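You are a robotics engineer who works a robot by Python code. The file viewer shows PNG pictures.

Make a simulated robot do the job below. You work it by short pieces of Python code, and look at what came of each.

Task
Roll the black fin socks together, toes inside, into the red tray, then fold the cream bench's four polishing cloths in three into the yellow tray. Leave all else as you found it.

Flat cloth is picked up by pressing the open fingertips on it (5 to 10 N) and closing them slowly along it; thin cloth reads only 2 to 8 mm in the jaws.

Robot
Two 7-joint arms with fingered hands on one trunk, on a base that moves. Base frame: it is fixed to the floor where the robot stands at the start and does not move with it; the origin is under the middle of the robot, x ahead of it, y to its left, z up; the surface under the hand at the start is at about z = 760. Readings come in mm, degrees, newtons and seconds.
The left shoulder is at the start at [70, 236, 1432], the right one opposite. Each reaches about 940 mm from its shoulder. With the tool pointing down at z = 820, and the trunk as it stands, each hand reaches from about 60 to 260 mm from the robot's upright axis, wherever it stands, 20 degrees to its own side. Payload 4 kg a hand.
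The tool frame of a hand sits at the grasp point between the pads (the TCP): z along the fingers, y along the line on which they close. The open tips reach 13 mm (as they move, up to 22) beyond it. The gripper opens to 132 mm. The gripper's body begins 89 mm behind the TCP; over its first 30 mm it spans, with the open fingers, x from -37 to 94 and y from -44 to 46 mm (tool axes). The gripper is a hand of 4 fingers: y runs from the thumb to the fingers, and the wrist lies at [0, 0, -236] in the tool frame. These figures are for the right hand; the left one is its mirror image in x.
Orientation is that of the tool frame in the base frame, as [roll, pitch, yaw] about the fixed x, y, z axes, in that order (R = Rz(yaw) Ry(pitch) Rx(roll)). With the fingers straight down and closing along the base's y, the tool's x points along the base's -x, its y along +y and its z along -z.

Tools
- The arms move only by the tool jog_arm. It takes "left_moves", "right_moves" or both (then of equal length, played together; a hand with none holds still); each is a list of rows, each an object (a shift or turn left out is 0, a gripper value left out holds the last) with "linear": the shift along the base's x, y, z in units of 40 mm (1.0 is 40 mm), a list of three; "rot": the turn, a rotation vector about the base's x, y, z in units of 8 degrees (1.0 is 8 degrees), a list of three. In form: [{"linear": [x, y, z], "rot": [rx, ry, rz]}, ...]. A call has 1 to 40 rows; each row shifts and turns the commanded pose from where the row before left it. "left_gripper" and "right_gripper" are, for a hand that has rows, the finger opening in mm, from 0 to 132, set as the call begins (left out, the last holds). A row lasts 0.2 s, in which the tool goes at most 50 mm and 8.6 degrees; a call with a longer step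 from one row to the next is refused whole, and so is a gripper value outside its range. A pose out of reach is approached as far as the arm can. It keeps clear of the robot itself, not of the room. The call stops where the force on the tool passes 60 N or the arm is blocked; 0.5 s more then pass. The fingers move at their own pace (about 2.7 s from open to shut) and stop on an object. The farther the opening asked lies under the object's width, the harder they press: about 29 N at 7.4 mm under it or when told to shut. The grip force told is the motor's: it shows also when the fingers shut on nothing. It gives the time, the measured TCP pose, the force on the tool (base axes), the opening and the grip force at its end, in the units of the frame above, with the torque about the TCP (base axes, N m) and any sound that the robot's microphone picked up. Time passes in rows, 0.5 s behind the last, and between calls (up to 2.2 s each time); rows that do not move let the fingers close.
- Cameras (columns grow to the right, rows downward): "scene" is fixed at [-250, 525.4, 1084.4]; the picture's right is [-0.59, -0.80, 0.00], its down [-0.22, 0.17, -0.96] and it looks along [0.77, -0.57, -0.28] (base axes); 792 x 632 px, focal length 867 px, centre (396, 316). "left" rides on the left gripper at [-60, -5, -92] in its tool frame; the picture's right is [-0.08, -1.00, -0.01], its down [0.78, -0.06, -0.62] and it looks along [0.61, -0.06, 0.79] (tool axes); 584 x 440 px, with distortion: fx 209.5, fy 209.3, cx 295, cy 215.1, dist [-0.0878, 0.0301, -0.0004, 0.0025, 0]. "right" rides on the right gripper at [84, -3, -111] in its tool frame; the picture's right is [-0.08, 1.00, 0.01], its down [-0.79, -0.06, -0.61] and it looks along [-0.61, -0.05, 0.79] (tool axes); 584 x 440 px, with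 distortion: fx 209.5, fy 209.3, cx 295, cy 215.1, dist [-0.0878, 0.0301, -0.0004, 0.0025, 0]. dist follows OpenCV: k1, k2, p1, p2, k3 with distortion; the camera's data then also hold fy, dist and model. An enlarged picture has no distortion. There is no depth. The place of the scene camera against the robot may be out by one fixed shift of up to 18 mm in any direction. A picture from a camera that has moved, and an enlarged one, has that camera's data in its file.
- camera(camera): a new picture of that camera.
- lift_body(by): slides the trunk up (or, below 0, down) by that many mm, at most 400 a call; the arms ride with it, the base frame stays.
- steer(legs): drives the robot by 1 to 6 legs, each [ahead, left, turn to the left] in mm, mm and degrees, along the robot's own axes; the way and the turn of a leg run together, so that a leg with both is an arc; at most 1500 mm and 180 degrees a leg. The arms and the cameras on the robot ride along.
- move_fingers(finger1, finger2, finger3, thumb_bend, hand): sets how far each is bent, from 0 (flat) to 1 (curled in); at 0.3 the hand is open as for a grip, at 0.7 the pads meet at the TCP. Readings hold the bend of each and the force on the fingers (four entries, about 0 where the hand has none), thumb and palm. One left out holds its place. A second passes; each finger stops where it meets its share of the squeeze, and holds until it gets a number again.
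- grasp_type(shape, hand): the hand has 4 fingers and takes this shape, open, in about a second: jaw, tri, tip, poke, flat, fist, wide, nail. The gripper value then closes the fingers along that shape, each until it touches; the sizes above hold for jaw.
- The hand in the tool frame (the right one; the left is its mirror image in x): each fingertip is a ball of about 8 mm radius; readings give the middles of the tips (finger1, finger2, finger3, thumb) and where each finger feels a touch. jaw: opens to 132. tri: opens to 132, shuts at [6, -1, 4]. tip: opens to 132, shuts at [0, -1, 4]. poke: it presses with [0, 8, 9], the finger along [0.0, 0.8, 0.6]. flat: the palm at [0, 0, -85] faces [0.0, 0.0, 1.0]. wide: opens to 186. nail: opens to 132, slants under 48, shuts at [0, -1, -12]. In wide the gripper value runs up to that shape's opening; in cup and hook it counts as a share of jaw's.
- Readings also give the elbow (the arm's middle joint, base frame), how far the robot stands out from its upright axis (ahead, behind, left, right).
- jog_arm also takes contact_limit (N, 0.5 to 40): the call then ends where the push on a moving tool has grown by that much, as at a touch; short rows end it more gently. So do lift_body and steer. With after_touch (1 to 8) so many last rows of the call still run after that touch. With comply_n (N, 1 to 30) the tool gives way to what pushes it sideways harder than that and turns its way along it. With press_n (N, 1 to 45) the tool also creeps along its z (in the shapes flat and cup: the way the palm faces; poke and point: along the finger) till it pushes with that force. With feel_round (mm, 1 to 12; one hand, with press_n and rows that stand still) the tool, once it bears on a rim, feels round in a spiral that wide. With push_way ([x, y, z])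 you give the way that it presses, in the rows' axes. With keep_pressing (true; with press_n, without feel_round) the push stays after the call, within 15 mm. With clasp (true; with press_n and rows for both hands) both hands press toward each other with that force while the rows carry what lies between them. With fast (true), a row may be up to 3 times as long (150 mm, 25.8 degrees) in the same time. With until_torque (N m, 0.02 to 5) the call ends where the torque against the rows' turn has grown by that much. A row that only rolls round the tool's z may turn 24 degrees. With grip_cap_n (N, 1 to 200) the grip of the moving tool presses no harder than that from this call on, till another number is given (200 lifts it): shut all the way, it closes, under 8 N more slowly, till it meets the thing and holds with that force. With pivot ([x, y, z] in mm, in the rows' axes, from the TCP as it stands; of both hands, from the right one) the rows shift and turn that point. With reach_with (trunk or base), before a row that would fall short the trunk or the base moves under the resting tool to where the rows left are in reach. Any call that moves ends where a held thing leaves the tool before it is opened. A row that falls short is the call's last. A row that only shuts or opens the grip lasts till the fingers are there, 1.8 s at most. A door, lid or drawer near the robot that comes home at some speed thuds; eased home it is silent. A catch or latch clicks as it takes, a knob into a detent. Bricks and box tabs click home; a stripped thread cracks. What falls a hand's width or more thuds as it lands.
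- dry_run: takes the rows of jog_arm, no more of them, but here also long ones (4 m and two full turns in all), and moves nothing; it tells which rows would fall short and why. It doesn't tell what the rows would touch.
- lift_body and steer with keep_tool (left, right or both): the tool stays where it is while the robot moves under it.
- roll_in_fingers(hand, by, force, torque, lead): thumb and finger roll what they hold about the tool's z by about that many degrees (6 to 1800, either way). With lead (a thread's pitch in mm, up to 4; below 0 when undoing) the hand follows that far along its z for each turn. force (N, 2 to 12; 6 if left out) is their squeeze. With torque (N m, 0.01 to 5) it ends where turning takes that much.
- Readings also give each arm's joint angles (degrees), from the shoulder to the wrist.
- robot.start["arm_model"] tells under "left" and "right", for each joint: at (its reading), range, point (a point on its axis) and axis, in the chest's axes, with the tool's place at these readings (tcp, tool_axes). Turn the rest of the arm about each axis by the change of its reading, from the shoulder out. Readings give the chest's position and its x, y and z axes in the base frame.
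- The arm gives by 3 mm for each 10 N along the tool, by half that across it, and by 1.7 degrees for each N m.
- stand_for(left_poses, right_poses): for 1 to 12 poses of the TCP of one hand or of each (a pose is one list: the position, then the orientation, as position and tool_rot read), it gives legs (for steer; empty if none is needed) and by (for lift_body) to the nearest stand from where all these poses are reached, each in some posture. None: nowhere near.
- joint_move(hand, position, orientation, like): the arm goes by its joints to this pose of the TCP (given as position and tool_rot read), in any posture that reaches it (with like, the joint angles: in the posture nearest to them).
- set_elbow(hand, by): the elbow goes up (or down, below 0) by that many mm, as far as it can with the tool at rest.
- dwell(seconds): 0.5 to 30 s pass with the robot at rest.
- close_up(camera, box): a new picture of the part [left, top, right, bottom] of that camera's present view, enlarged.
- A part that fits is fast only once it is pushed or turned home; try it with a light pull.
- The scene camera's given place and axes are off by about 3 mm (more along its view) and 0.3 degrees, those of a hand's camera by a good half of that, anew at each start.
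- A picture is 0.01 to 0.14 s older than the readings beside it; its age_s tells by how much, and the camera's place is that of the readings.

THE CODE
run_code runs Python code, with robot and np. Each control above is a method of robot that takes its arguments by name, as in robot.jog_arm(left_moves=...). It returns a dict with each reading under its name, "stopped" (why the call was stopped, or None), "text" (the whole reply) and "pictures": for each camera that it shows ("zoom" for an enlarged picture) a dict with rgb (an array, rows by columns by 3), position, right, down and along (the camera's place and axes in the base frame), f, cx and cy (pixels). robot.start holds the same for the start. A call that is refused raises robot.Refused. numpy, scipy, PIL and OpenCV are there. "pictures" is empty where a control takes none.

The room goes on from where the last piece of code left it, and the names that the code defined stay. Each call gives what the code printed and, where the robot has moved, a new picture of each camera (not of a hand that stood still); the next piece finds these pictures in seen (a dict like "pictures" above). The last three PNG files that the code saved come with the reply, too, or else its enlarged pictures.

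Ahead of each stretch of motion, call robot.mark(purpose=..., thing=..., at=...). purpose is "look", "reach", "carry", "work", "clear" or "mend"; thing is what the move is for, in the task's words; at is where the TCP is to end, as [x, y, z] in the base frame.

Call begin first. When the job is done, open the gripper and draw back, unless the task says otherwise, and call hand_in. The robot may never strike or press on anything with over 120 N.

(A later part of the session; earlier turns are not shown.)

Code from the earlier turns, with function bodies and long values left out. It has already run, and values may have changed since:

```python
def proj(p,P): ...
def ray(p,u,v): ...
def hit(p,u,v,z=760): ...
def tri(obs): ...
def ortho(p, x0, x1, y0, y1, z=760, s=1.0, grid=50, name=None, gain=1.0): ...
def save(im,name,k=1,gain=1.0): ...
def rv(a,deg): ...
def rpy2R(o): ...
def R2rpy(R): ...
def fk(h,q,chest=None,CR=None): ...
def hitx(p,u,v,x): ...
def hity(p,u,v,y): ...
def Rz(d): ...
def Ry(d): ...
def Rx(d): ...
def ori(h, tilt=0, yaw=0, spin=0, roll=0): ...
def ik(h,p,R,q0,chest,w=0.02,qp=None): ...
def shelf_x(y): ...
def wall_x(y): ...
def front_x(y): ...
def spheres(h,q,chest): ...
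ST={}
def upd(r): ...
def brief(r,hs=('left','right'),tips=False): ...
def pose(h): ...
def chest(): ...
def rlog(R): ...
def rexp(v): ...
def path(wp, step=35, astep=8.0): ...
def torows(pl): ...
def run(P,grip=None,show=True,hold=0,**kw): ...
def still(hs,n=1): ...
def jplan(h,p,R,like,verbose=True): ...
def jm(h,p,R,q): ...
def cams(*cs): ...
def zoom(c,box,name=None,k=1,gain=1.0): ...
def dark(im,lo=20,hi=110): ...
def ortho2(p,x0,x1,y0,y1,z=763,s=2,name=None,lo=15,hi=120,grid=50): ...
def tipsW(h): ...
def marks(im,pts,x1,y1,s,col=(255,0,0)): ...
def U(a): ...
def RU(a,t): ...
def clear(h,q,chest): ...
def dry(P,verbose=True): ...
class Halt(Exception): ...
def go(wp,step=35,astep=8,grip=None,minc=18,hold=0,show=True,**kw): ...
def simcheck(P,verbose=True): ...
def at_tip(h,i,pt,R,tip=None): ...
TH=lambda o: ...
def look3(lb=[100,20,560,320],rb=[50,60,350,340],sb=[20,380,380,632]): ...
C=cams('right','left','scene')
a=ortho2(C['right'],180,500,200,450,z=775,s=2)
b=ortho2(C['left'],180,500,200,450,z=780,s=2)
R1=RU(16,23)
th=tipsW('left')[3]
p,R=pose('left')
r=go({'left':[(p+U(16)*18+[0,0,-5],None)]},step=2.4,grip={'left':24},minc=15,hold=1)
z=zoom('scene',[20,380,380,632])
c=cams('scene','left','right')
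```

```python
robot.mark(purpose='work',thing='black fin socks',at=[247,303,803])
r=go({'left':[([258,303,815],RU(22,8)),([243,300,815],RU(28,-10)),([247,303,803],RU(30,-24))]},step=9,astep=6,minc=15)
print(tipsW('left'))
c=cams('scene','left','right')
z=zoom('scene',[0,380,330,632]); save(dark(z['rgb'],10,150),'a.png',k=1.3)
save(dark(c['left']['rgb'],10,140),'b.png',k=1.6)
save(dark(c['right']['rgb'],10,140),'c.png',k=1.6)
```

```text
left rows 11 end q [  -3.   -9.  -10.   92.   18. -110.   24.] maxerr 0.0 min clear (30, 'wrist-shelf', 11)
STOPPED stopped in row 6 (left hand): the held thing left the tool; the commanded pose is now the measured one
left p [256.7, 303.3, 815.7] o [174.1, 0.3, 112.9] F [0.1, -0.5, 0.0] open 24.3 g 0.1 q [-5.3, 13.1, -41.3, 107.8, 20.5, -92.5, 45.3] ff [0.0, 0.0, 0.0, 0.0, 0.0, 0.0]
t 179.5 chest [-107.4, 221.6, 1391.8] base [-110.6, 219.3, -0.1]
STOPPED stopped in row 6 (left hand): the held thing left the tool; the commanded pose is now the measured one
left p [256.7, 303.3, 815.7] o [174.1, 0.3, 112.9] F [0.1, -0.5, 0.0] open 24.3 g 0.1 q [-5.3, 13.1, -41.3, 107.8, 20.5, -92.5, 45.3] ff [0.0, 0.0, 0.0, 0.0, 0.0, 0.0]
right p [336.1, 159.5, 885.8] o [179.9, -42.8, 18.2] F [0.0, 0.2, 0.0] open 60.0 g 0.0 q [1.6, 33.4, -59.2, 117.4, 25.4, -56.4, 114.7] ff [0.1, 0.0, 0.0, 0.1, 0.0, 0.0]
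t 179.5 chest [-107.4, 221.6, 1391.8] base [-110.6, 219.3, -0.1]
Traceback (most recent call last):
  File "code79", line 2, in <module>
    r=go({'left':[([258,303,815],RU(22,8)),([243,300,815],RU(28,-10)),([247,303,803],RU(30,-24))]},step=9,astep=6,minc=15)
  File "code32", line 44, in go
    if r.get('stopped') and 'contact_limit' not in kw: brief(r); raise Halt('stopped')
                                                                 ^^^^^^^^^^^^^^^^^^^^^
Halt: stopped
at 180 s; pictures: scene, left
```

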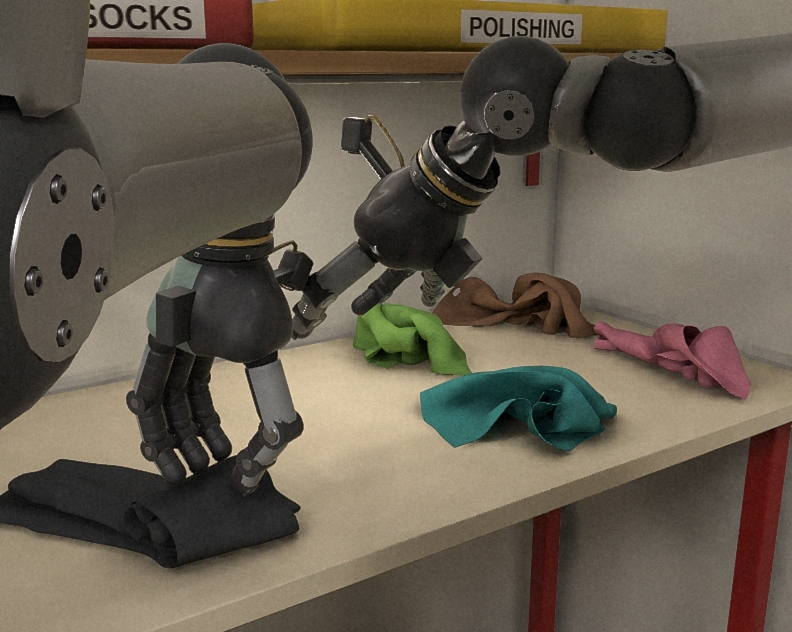

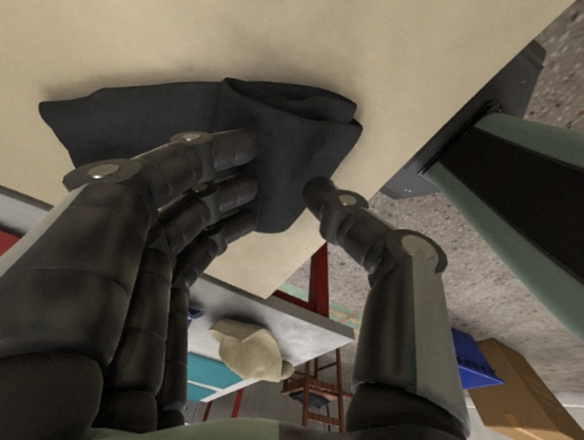

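```python
print(tipsW('left'))
c=cams('scene','left','right')
z=zoom('scene',[0,380,330,632]); save(dark(z['rgb'],10,110),'a.png',k=1.5)
z=zoom('left',[20,40,400,300]);save(dark(z['rgb'],10,110),'b.png',k=1.8)
a=ortho2(c['right'],200,460,220,460,z=780,s=3,lo=15,hi=150)
b=ortho2(c['scene'],200,460,220,460,z=780,s=3,lo=15,hi=110)
save(np.hstack([a,b]),'c.png')
```

```text
[[283.6 289.8 813.1]
 [275.7 311.3 812.9]
 [266.2 332.8 812.7]
 [236.6 294.7 811.1]]
at 180 s; pictures: a.png, b.png, c.png
```

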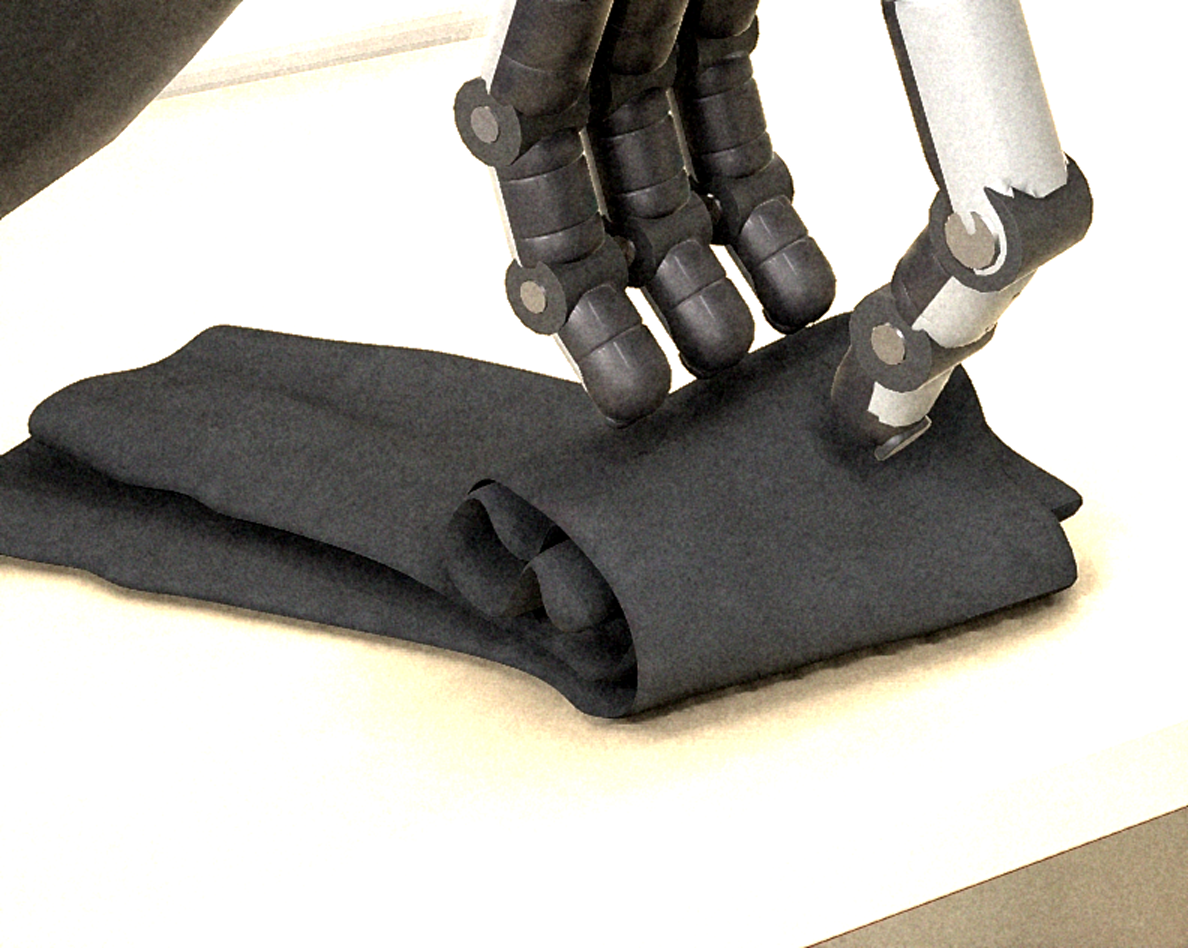

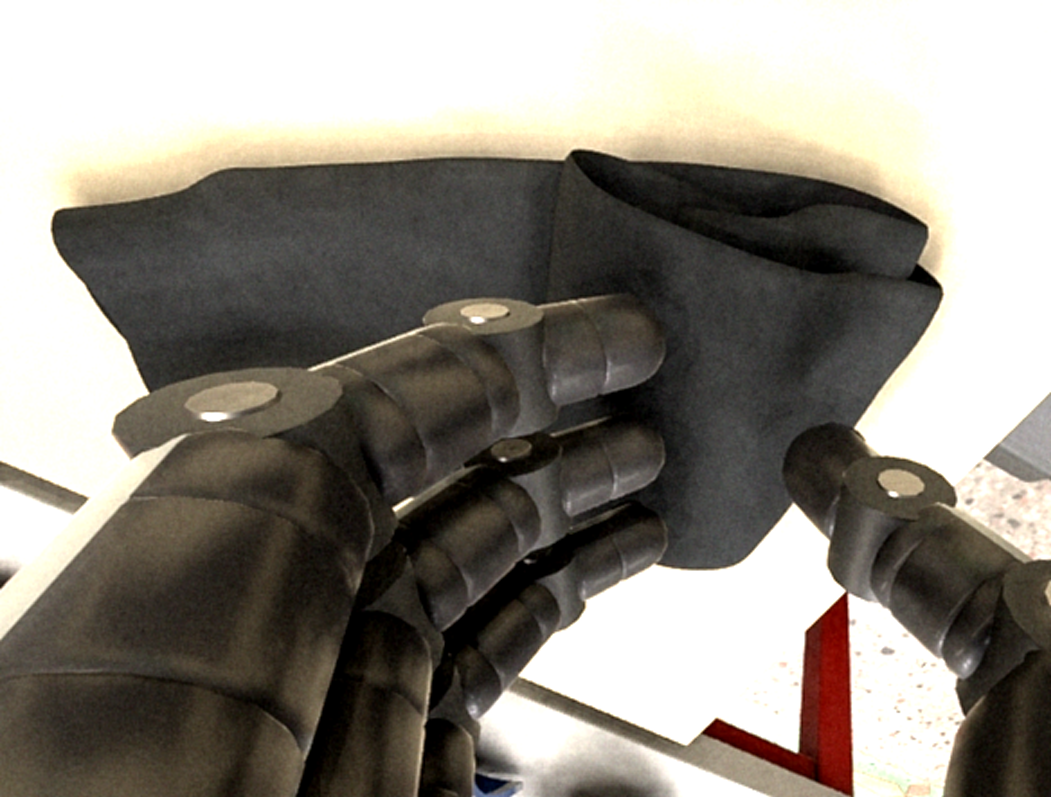

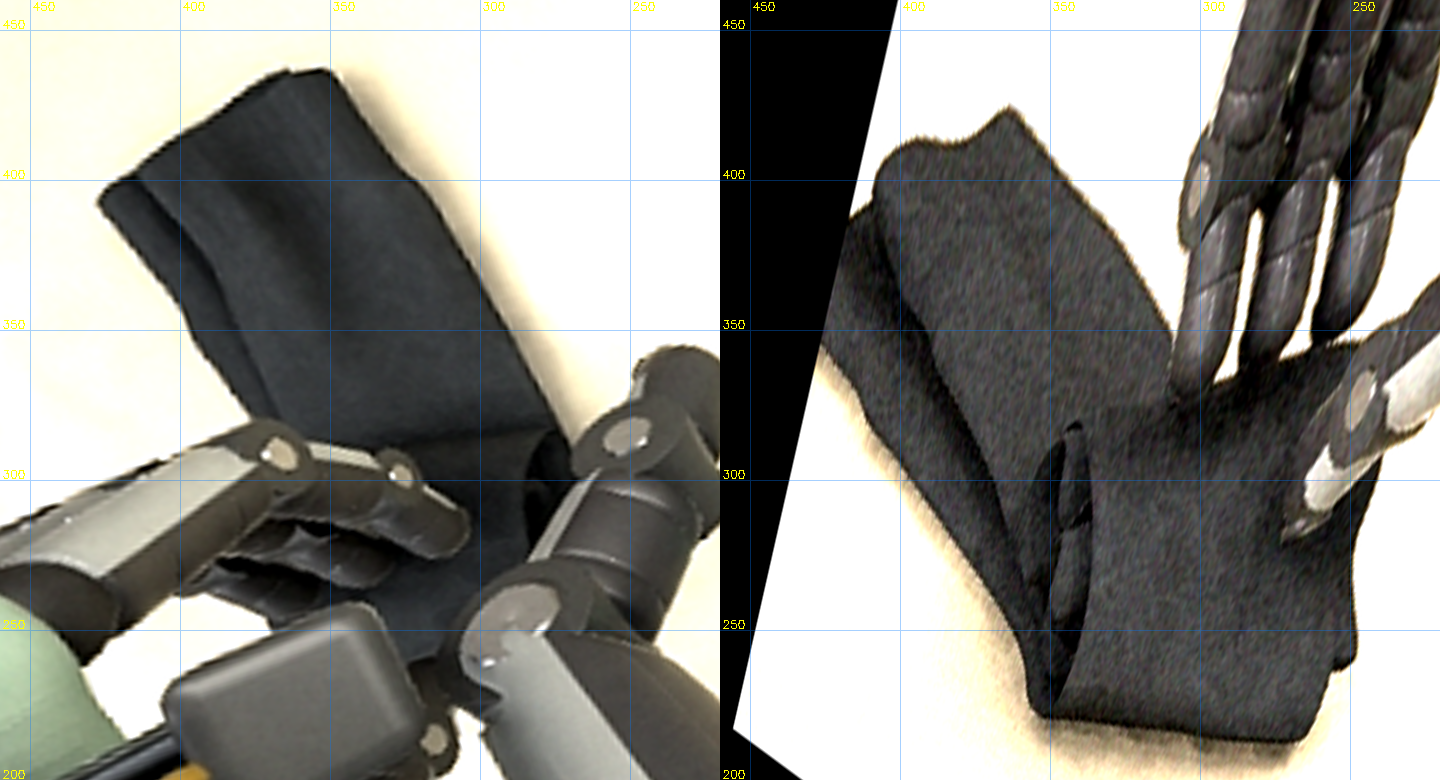

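```python
zs=zoom('scene',[0,380,330,632]); zl=zoom('left',[20,40,400,300])
print(zs['rgb'].shape,zl['rgb'].shape)
for n,(u,v),z in [('rearL',(615,715),763),('rearR',(1072,585),766),('rearR2',(1080,500),766),('cuffA_R',(215,326),764),('cuffA_L',(35,420),770)]:
    print(n,hit(zs,u/1.5,v/1.5,z))
for n,(u,v),z in [('rearR',(940,290),766),('rearR2',(927,235),766),('cuffB_R',(55,212),762),('cuffA_R',(220,172),764),('frontR',(580,152),785),('frontR',(580,152),795),('rearL',(740,562),770)]:
    print('L',n,hit(zl,u/1.8,v/1.8,z))
for y in (340,350,360): print('topL',hity(zs,490/1.5,482/1.5,y),'frontL',hity(zs,445/1.5,560/1.5,y),'rear',hity(zs,635/1.5,650/1.5,y))
for z in (785,795,805): print('right cam frontR',hit(c['right'],430/2,385/2,z))
save(dark(c['right']['rgb'],10,140),'c.png',k=2)
zr=zoom('right',[90,90,290,290]); save(dark(zr['rgb'],10,140),'b.png',k=2)
```

```text
(632, 792, 3) (443, 584, 3)
rearL [248.2 343.7 763. ]
rearR [233.8 254.6 766. ]
rearR2 [262.6 235.9 766. ]
cuffA_R [459.1 355.1 764. ]
cuffA_L [421.2 403.4 770. ]
L rearR [225.2 258.7 766. ]
L rearR2 [235.3 250.7 766. ]
L cuffB_R [436.7 355.8 762. ]
L cuffA_R [391.8 321.3 764. ]
L frontR [306.3 269.7 785. ]
L frontR [303.2 267.4 795. ]
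L rearL [228.6 360.6 770. ]
topL [318.1 340.  779.4] frontL [352.1 340.  746.3] rear [245.3 340.  776.6]
topL [287.4 350.  795.9] frontL [319.6 350.  764.5] rear [218.6 350.  793.2]
topL [256.8 360.  812.3] frontL [287.1 360.  782.8] rear [191.9 360.  809.8]
right cam frontR [336.  276.2 785. ]
right cam frontR [335.3 271.2 795. ]
right cam frontR [334.6 266.2 805. ]
at 180 s; pictures: c.png, b.png
```

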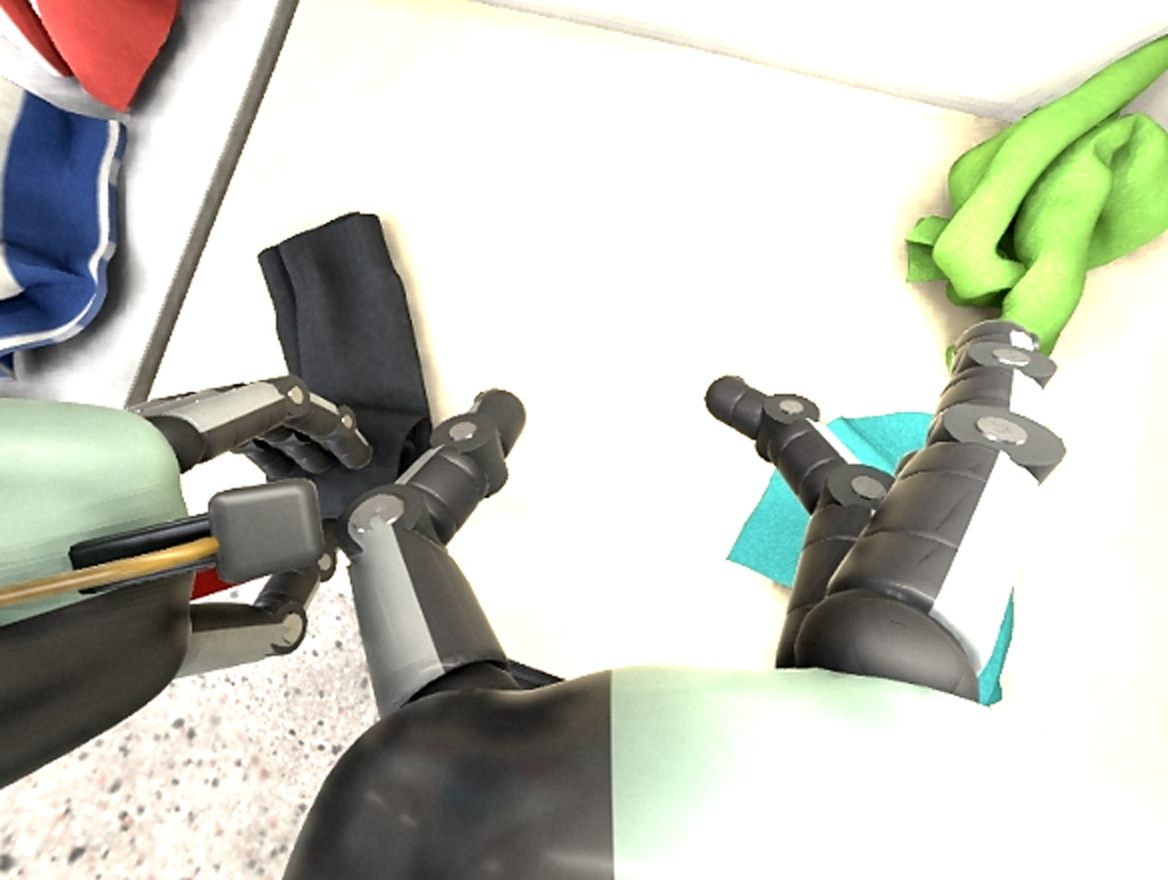

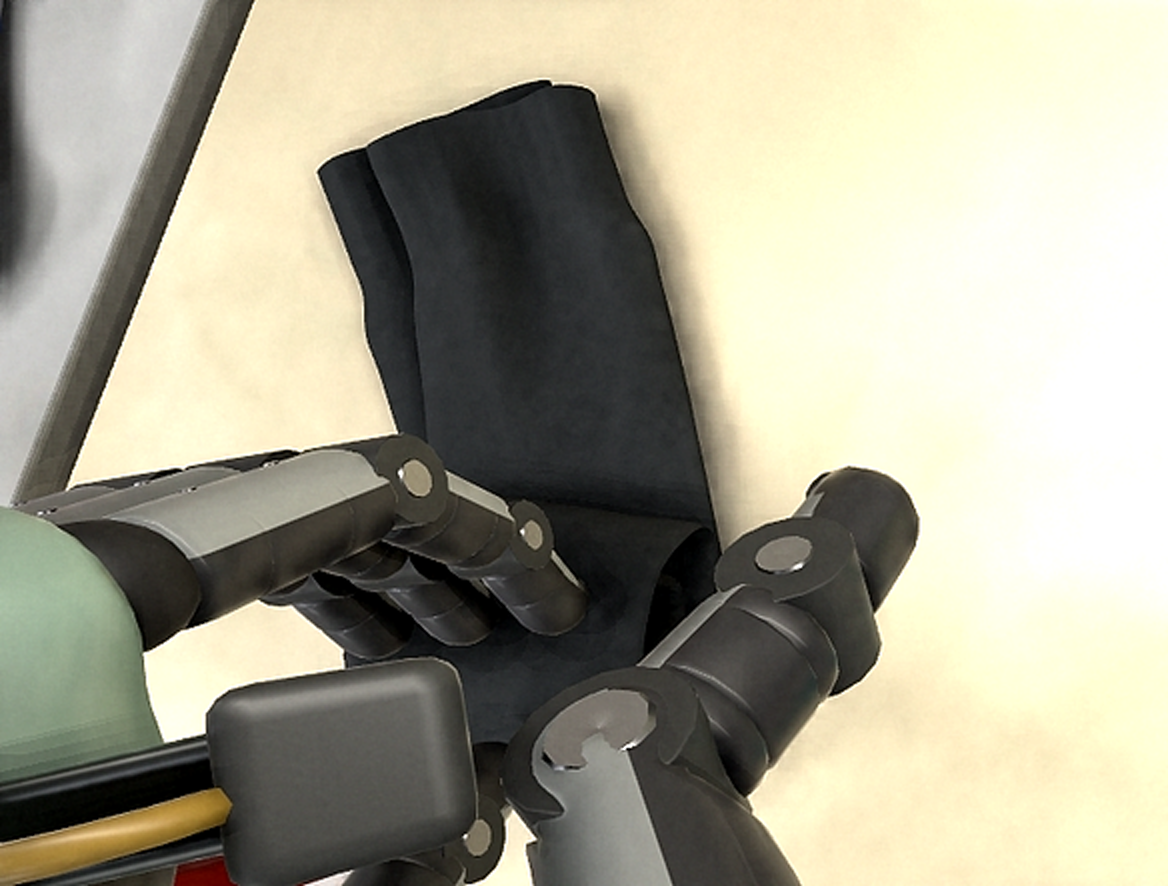

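```python
F2=lambda o:[0,(o/2+7.5),4]
robot.mark(purpose='work',thing='black fin socks',at=[316,321,796])
wp=[]
for pt,a,t in [((265,306,806),8,0),((266,306,796),7,0),((290,311,797),15,0),((315,321,797),26,3),((335,333,797),32,7)]:
    R=RU(a,t); wp.append((at_tip('left',1,pt,R,F2(30)),R))
r=go({'left':wp},step=7,astep=5,minc=12,grip={'left':30})
print(tipsW('left'))
def lookS(box=[0,380,330,632]):
    global c
    c=cams('scene','left','right')
    z=zoom('scene',box); save(dark(z['rgb'],10,110),'a.png',k=1.4)
    z=zoom('left',[20,40,460,340]);save(dark(z['rgb'],10,110),'b.png',k=1.8)
    z=zoom('right',[90,70,310,290]); save(dark(z['rgb'],10,140),'c.png',k=1.6)
lookS()
```

```text
left rows 18 end q [ -0.   8. -36.  97.  23. -90.  45.] maxerr 0.0 min clear (52, 'wrist-shelf', 18)
left p [315.8, 320.2, 797.4] o [173.0, 0.1, 122.0] F [-0.4, -0.5, 0.6] open 30.1 g 0.1 q [-0.3, 8.1, -35.8, 97.5, 23.3, -89.7, 45.1] ff [0.0, 0.0, 0.1, 0.0, 0.0, 0.0]
t 183.5 chest [-106.8, 221.0, 1391.7] base [-110.6, 219.3, -0.2]
[[348.9 312.9 795.4]
 [336.  332.7 795.3]
 [324.  351.8 794.9]
 [295.8 307.2 790.9]]
at 184 s; pictures: scene, left, a.png, b.png, c.png
```

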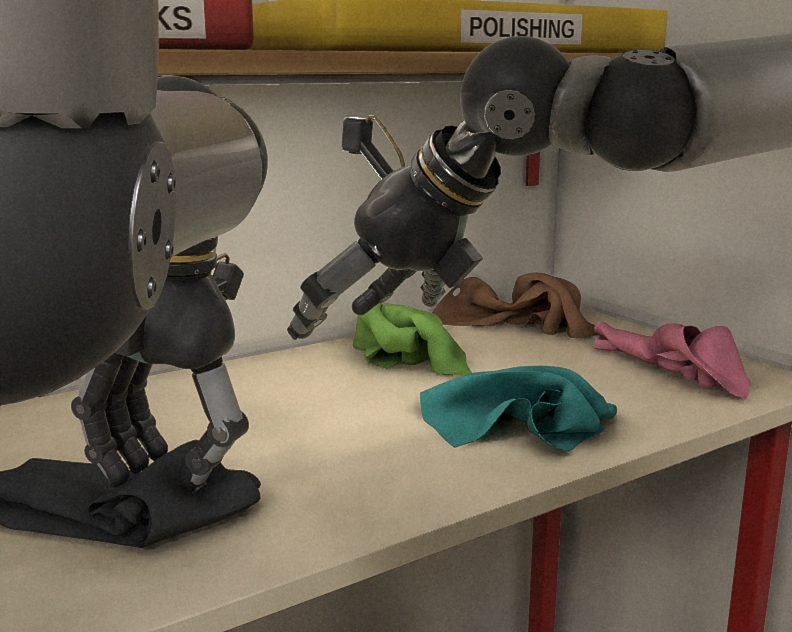

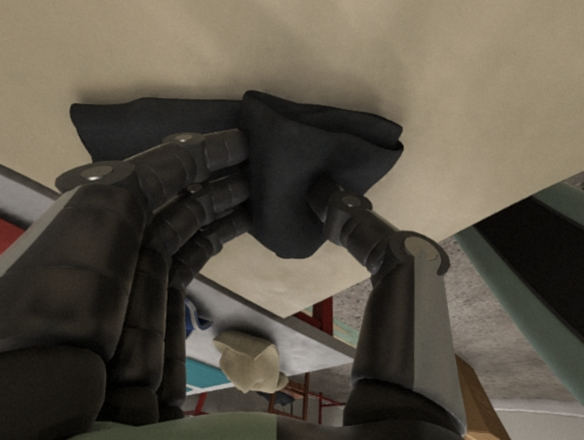

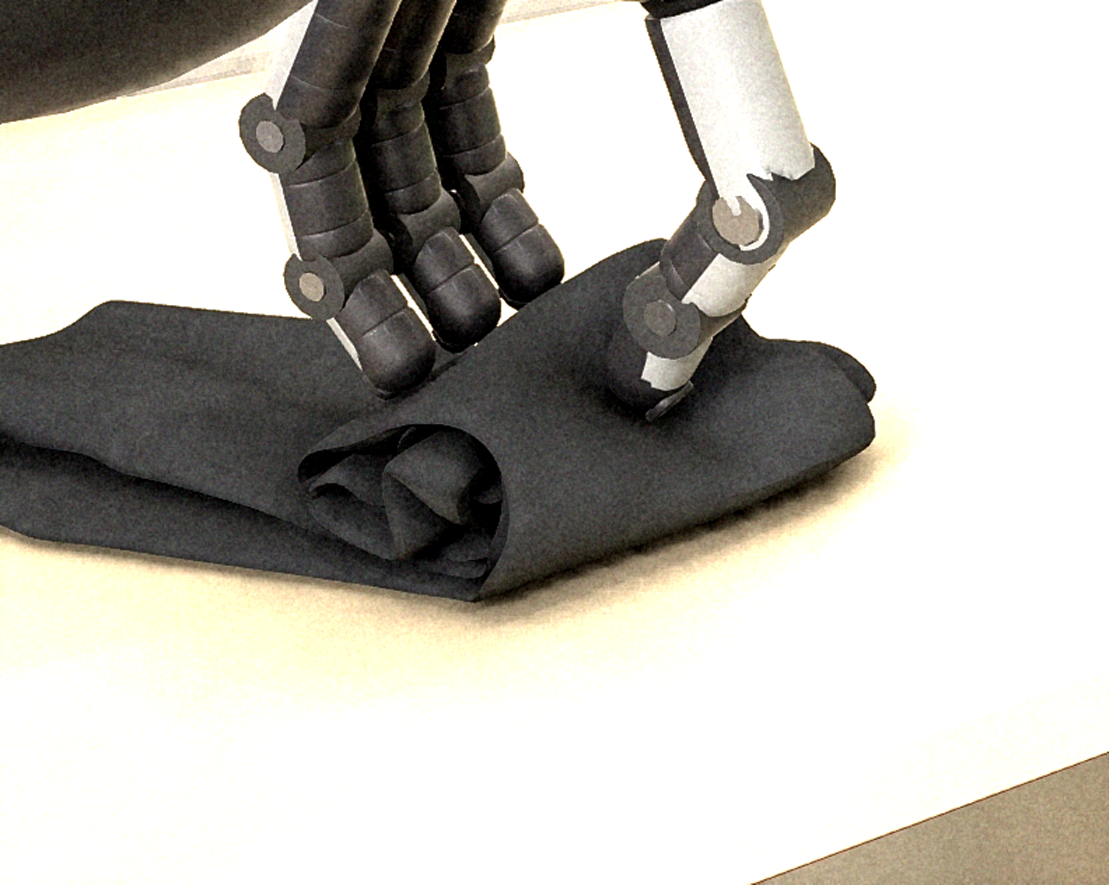

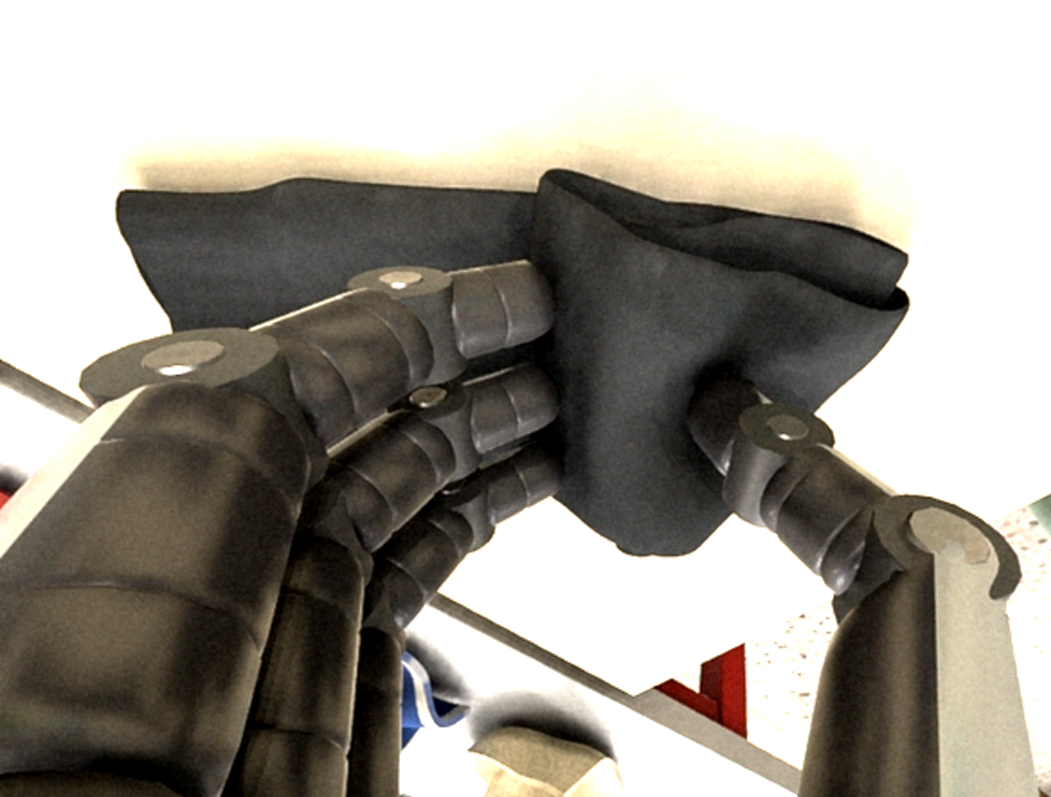

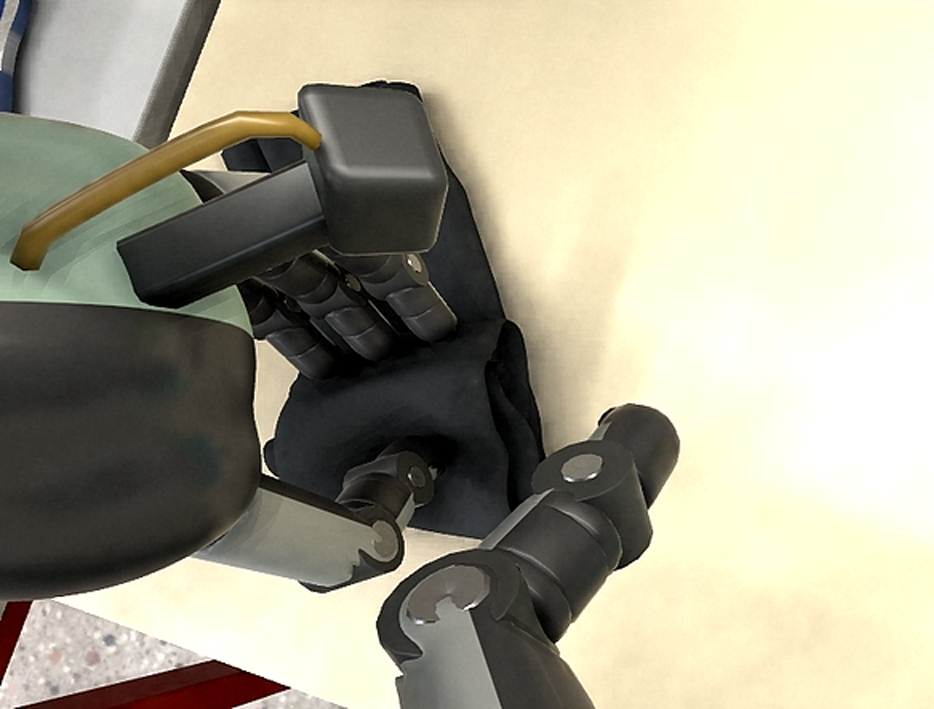

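```python
robot.mark(purpose='work',thing='black fin socks',at=[386,351,805])
wp=[]
for pt,a,t in [((316,314,796),32,14),((345,327,796),33,21),((372,342,792),34,26)]:
    R=RU(a,t); wp.append((at_tip('left',3,pt,R,TH(30)),R))
r=go({'left':wp},step=7,astep=5,minc=12)
print(tipsW('left'))
lookS([0,360,300,600])
```

```text
left rows 14 end q [ 14.  19. -57.  92.  32. -82.  59.] maxerr 0.0 min clear (49, 'wrist-shelf', 14)
left p [389.3, 353.8, 807.2] o [154.0, -0.2, 123.8] F [-0.3, -0.5, 0.1] open 30.1 g 0.0 q [14.4, 19.2, -57.6, 92.0, 31.9, -83.0, 59.0] ff [0.0, 0.0, 0.0, 0.0, 0.0, 0.0]
t 186.8 chest [-106.5, 221.2, 1391.7] base [-110.6, 219.3, -0.2]
[[422.1 347.2 813.1]
 [408.6 366.6 812.9]
 [396.1 385.4 812.7]
 [371.5 342.  794.2]]
at 187 s; pictures: scene, left, a.png, b.png, c.png
```

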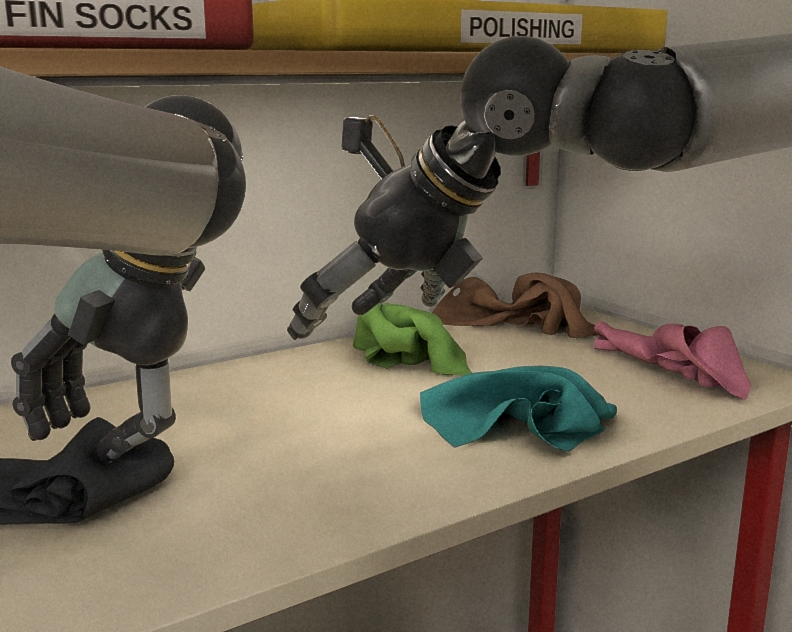

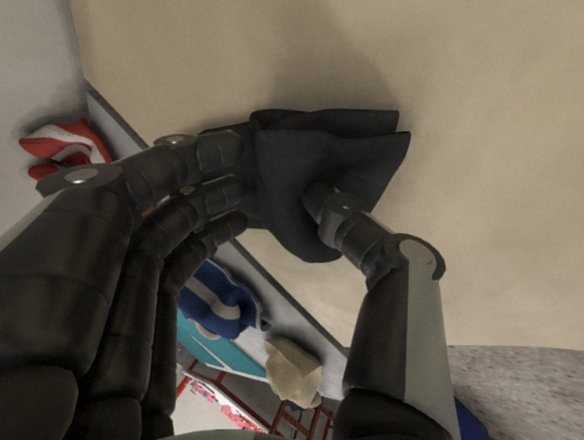

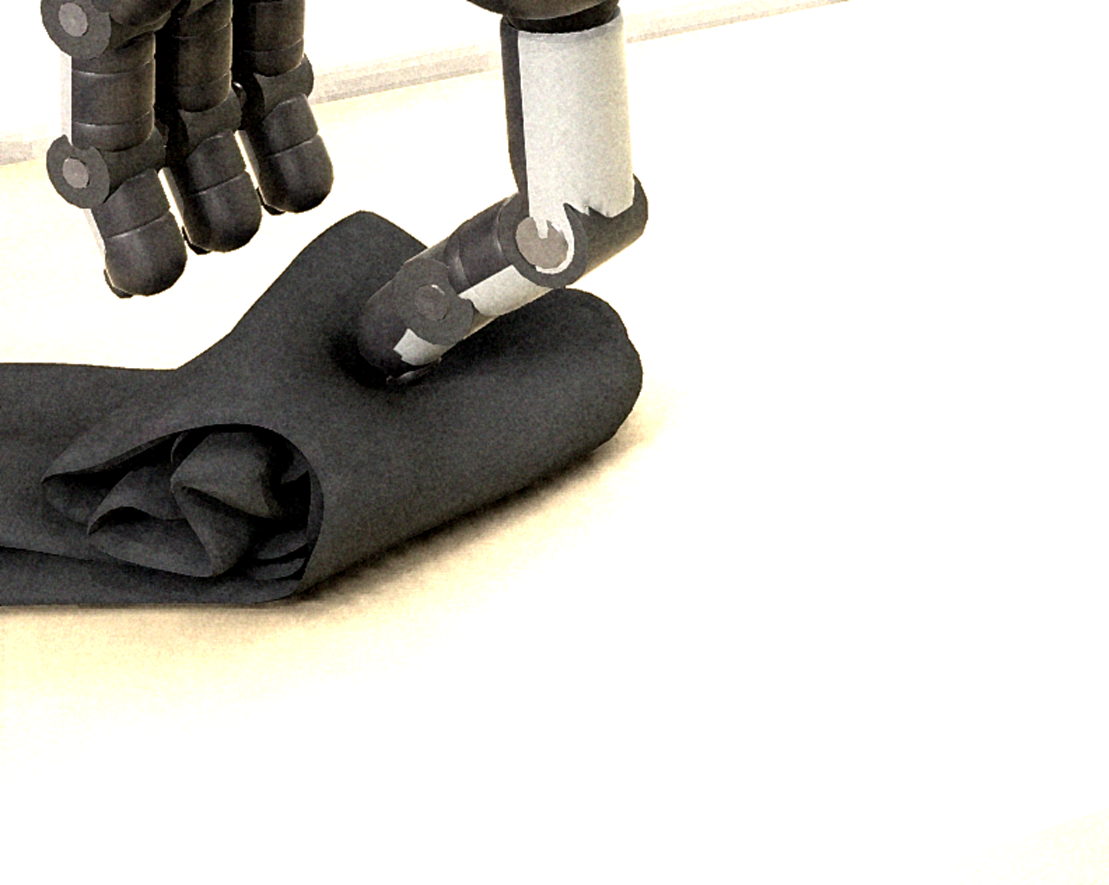

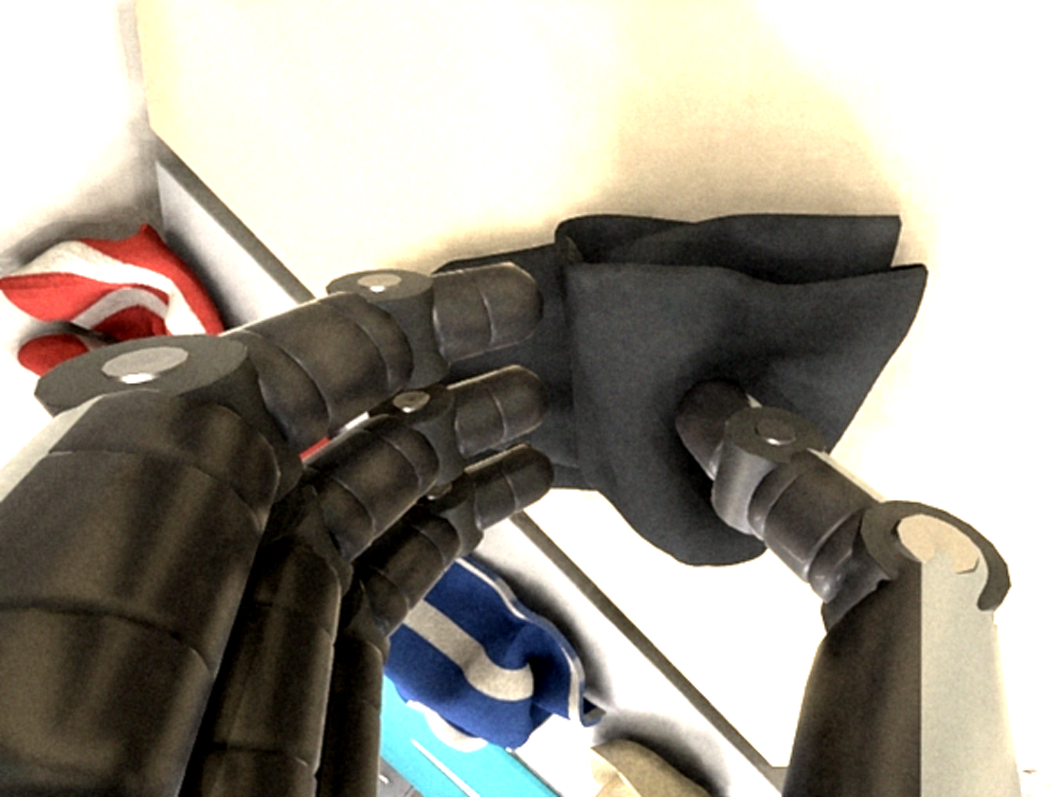

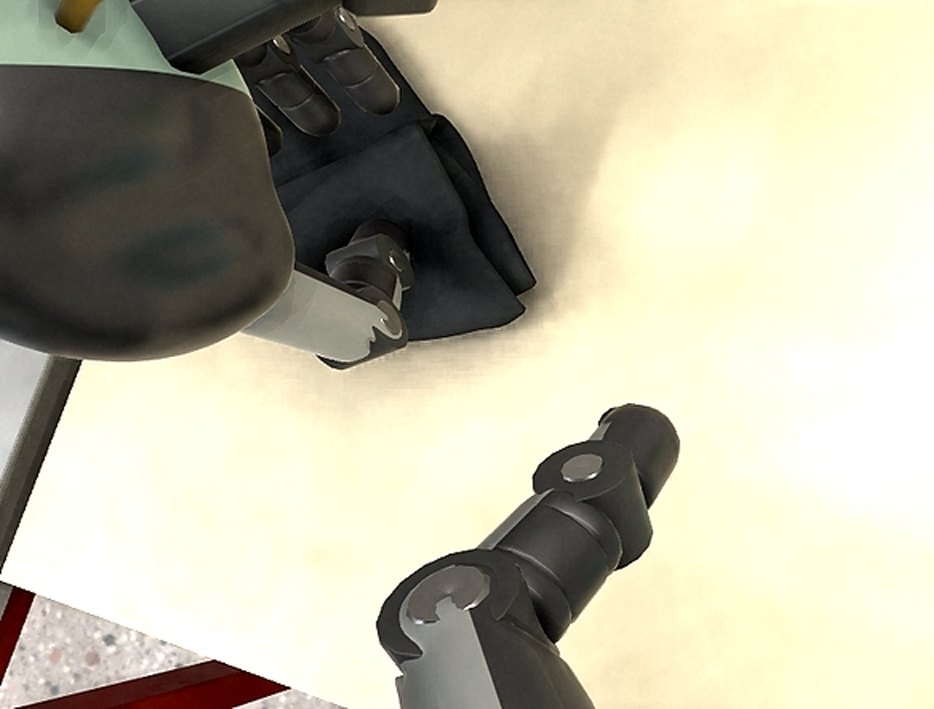

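```python
a=ortho2(c['right'],290,530,260,500,z=770,s=3,lo=15,hi=150)
b=ortho2(c['left'],290,530,260,500,z=770,s=3,lo=15,hi=110)
save(np.hstack([a,b]),'c.png')
print([(j['range']) for j in robot.start['arm_model']['left']['joints']] if 'joints' in robot.start['arm_model']['left'] else robot.start['arm_model']['left'])
```

```text
{'at': [-19.78, 10.19, -23.77, 123.42, 5.11, -101.86, 110.64], 'range': [[-66.0, 170.0], [-23.0, 147.0], [-147.0, 147.0], [2.0, 144.0], [-84.0, 84.0], [-115.0, 115.0], [-172.0, 172.0]], 'point': [[68.6, 162.2, 0.3], [68.6, 235.5, 0.3], [34.0, 253.9, -96.2], [-20.5, 284.5, -333.3], [232.4, 162.2, -309.0], [304.4, 135.0, -293.5], [303.9, 135.1, -348.5]], 'axis': [[0.0, -1.0, 0.0], [0.9413, 0.0, -0.3375], [0.3322, -0.1769, 0.9265], [-0.434, -0.9007, -0.0164], [-0.184, 0.0708, 0.9804], [-0.3537, -0.9353, 0.0012], [0.0085, -0.0019, 1.0]], 'slides': [False, False, False, False, False, False, False], 'tcp': [302.4, 135.4, -529.9], 'tool_axes': [[-1.0, 0.0013, 0.0085], [0.0013, 1.0, 0.0019], [-0.0085, 0.0019, -1.0]]}
at 187 s; pictures: c.png
```

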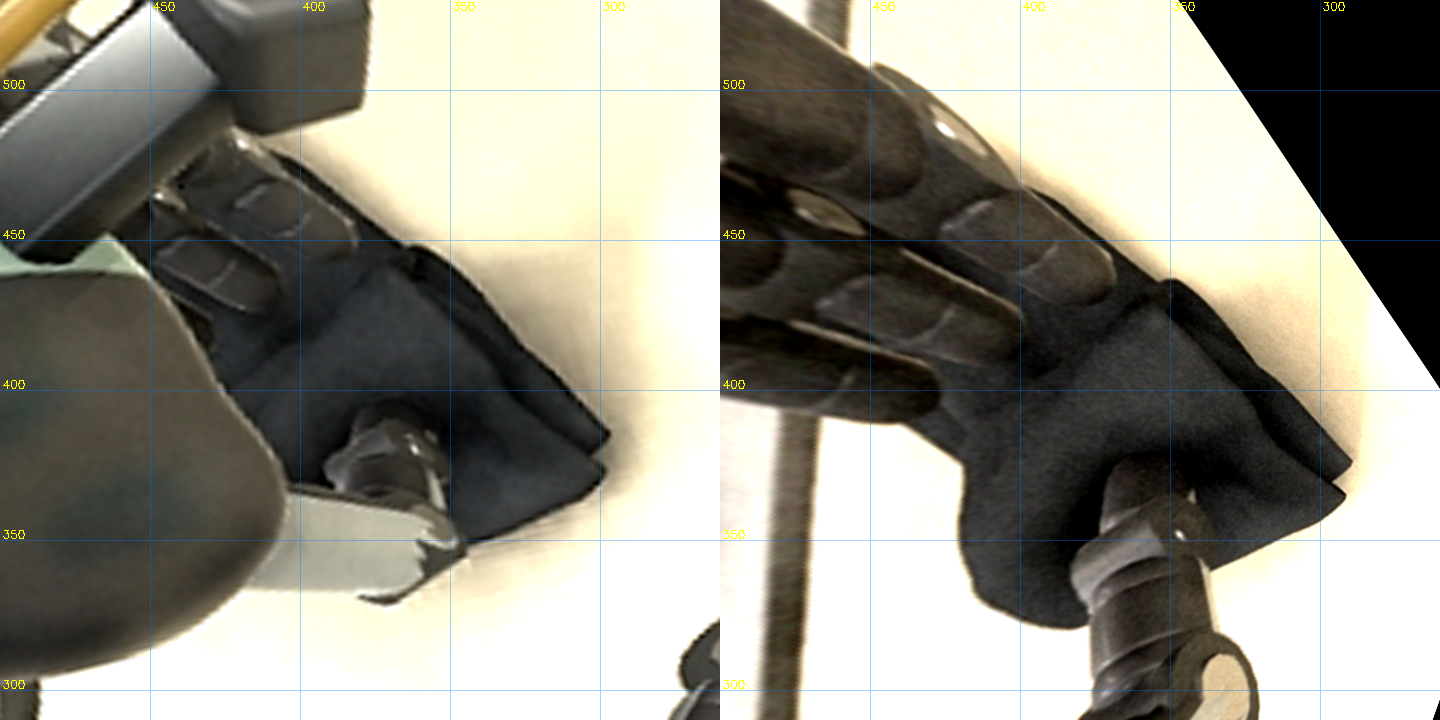

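```python
def simwp(h,wps,q0=None,ch=None,step=15,astep=6,pr=True):
    ch=chest() if ch is None else ch
    q=np.array(ST[h+'_joint angles'] if q0 is None else q0,float)
    p0,R0,_,_=fk(h,q,ch)
    o='left' if h=='right' else 'right'; B=spheres(o,ST[o+'_joint angles'],ch)
    for p,R in wps:
        p=np.array(p,float); w=rlog(R@R0.T); n=int(max(1,np.ceil(np.linalg.norm(p-p0)/step),np.ceil(np.degrees(np.linalg.norm(w))/astep)))
        worst=(1e9,''); em=0; aa=1e9
        for k in range(1,n+1):
            q,e,a=ik(h,p0+(p-p0)*k/n,rexp(w*k/n)@R0,q,ch,w=0.05); em=max(em,e,a); worst=min(worst,clear(h,q,ch))
            aa=min(aa,min(np.linalg.norm(a_[0]-b[0])-a_[1]-b[1] for a_ in spheres(h,q,ch) for b in B))
        p0,R0=p,R
        if pr: print(p.round(),'q',q.round(),'err',round(em,1),worst,'aa',round(aa),'elbow',fk(h,q,ch)[2][3].round())
    return q
for a in (50,65,80):
    print('a',a)
    simwp('left',[([370,360,830],RU(40,35)),([368,362,790],RU(40,40)),([330,325,810],RU(a,10)),([300,290,812],RU(a,-20)),([290,275,812],RU(a,-35)),([285,270,812],RU(a,-45)),([285,270,812],RU(a,-55))])
```

```text
a 50
[370. 360. 830.] q [ 30.  25. -86.  95.  42. -92.  77.] err 0.0 (62, 'wrist-shelf') aa 55 elbow [ 127.  575. 1108.]
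[368. 362. 790.] q [ 31.  22. -94.  86.  44. -88.  83.] err 0.0 (68, 'palm-bench') aa 36 elbow [ 133.  556. 1105.]
[330. 325. 810.] q [  6.  11. -44.  95.  35. -94.  59.] err 0.0 (36, 'wrist-shelf') aa 39 elbow [  22.  500. 1051.]
[300. 290. 812.] q [   1.  -11.  -10.   90.   28. -104.   34.] err 0.0 (5, 'wrist-shelf') aa 80 elbow [   1.  384. 1053.]
[290. 275. 812.] q [   6.  -17.    3.   81.   27. -111.   25.] err 0.0 (4, 'wrist-lamp') aa 107 elbow [  30.  354. 1066.]
[285. 270. 812.] q [  11.  -22.   18.   74.   12. -114.   31.] err 2.0 (22, 'wrist-lamp') aa 123 elbow [  52.  335. 1078.]
[285. 270. 812.] q [  19.  -22.   31.   61.    3. -114.   33.] err 15.5 (51, 'fore-lamp') aa 137 elbow [  92.  342. 1090.]
a 65
[370. 360. 830.] q [ 30.  25. -86.  95.  42. -92.  77.] err 0.0 (62, 'wrist-shelf') aa 55 elbow [ 127.  575. 1108.]
[368. 362. 790.] q [ 31.  22. -94.  86.  44. -88.  83.] err 0.0 (68, 'palm-bench') aa 36 elbow [ 133.  556. 1105.]
[330. 325. 810.] q [  9.  10. -48.  92.  43. -97.  69.] err 0.0 (28, 'wrist-shelf') aa 36 elbow [  39.  495. 1054.]
[300. 290. 812.] q [  -1.  -13.   -9.   93.   36. -101.   39.] err 0.0 (16, 'wrist-shelf') aa 77 elbow [ -13.  375. 1054.]
[290. 275. 812.] q [   3.  -21.    7.   87.   34. -107.   28.] err 0.0 (20, 'wrist-shelf') aa 113 elbow [   9.  337. 1068.]
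[285. 270. 812.] q [   7.  -22.   15.   80.   38. -112.   19.] err 0.0 (36, 'wrist-lamp') aa 127 elbow [  33.  334. 1073.]
[285. 270. 812.] q [  14.  -22.   25.   68.   37. -114.   13.] err 11.5 (56, 'fore-shelf') aa 141 elbow [  69.  339. 1082.]
a 80
[370. 360. 830.] q [ 30.  25. -86.  95.  42. -92.  77.] err 0.0 (62, 'wrist-shelf') aa 55 elbow [ 127.  575. 1108.]
[368. 362. 790.] q [ 31.  22. -94.  86.  44. -88.  83.] err 0.0 (68, 'palm-bench') aa 36 elbow [ 133.  556. 1105.]
[330. 325. 810.] q [  12.    9.  -50.   89.   50. -100.   78.] err 0.0 (19, 'wrist-shelf') aa 33 elbow [  55.  489. 1058.]
[300. 290. 812.] q [ -4. -15.  -8.  96.  42. -97.  45.] err 0.0 (19, 'wrist-shelf') aa 71 elbow [ -29.  362. 1056.]
[290. 275. 812.] q [   1.  -22.    6.   89.   58. -104.   17.] err 0.0 (39, 'wrist-shelf') aa 114 elbow [  -0.  330. 1069.]
[285. 270. 812.] q [   5.  -22.   13.   82.   66. -111.    4.] err 0.0 (58, 'fore-shelf') aa 126 elbow [  23.  333. 1072.]
[285. 270. 812.] q [  12.  -22.   23.   72.   66. -114.   -3.] err 12.0 (62, 'fore-shelf') aa 141 elbow [  57.  338. 1078.]
at 187 s; pictures: none, as the robot has not moved
```

```python
robot.mark(purpose='reach',thing='black fin socks',at=[381,365,783])
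C=np.array([382,366,0.]); a=38; u=np.array([np.cos(np.radians(a)),np.sin(np.radians(a)),0]); Z=np.array([0,0,1.])
wp=[]
R=RU(35,24); wp.append((at_tip('left',3,(368,343,812),R,TH(42)),R))
R=RU(a,16); wp.append((at_tip('left',3,C-60*u+Z*803,R,TH(77)),R))
R=RU(a,12); wp.append((at_tip('left',3,C-60*u+Z*772,R,TH(77)),R))
r=go({'left':wp},step=[9,8,8],astep=5,minc=12,grip={'left':77})
print(tipsW('left'))
lookS([0,360,300,600])
```

```text
left rows 11 end q [  5.   8. -33.  89.  24. -85.  47.] maxerr 0.0 min clear (22, 'wrist-shelf', 6)
left p [369.8, 356.3, 785.5] o [168.2, 0.0, 128.4] F [0.0, -0.5, 1.2] open 76.5 g 0.0 q [4.7, 7.8, -33.5, 89.5, 24.7, -84.9, 47.2] ff [0.0, 0.0, 0.1, 0.1, 0.0, 0.0]
t 189.6 chest [-106.8, 221.0, 1391.7] base [-110.6, 219.3, -0.2]
[[420.6 367.2 790.4]
 [405.8 384.9 789.4]
 [392.  402.1 789.8]
 [333.5 327.5 771.9]]
at 190 s; pictures: scene, left, a.png, b.png, c.png
```

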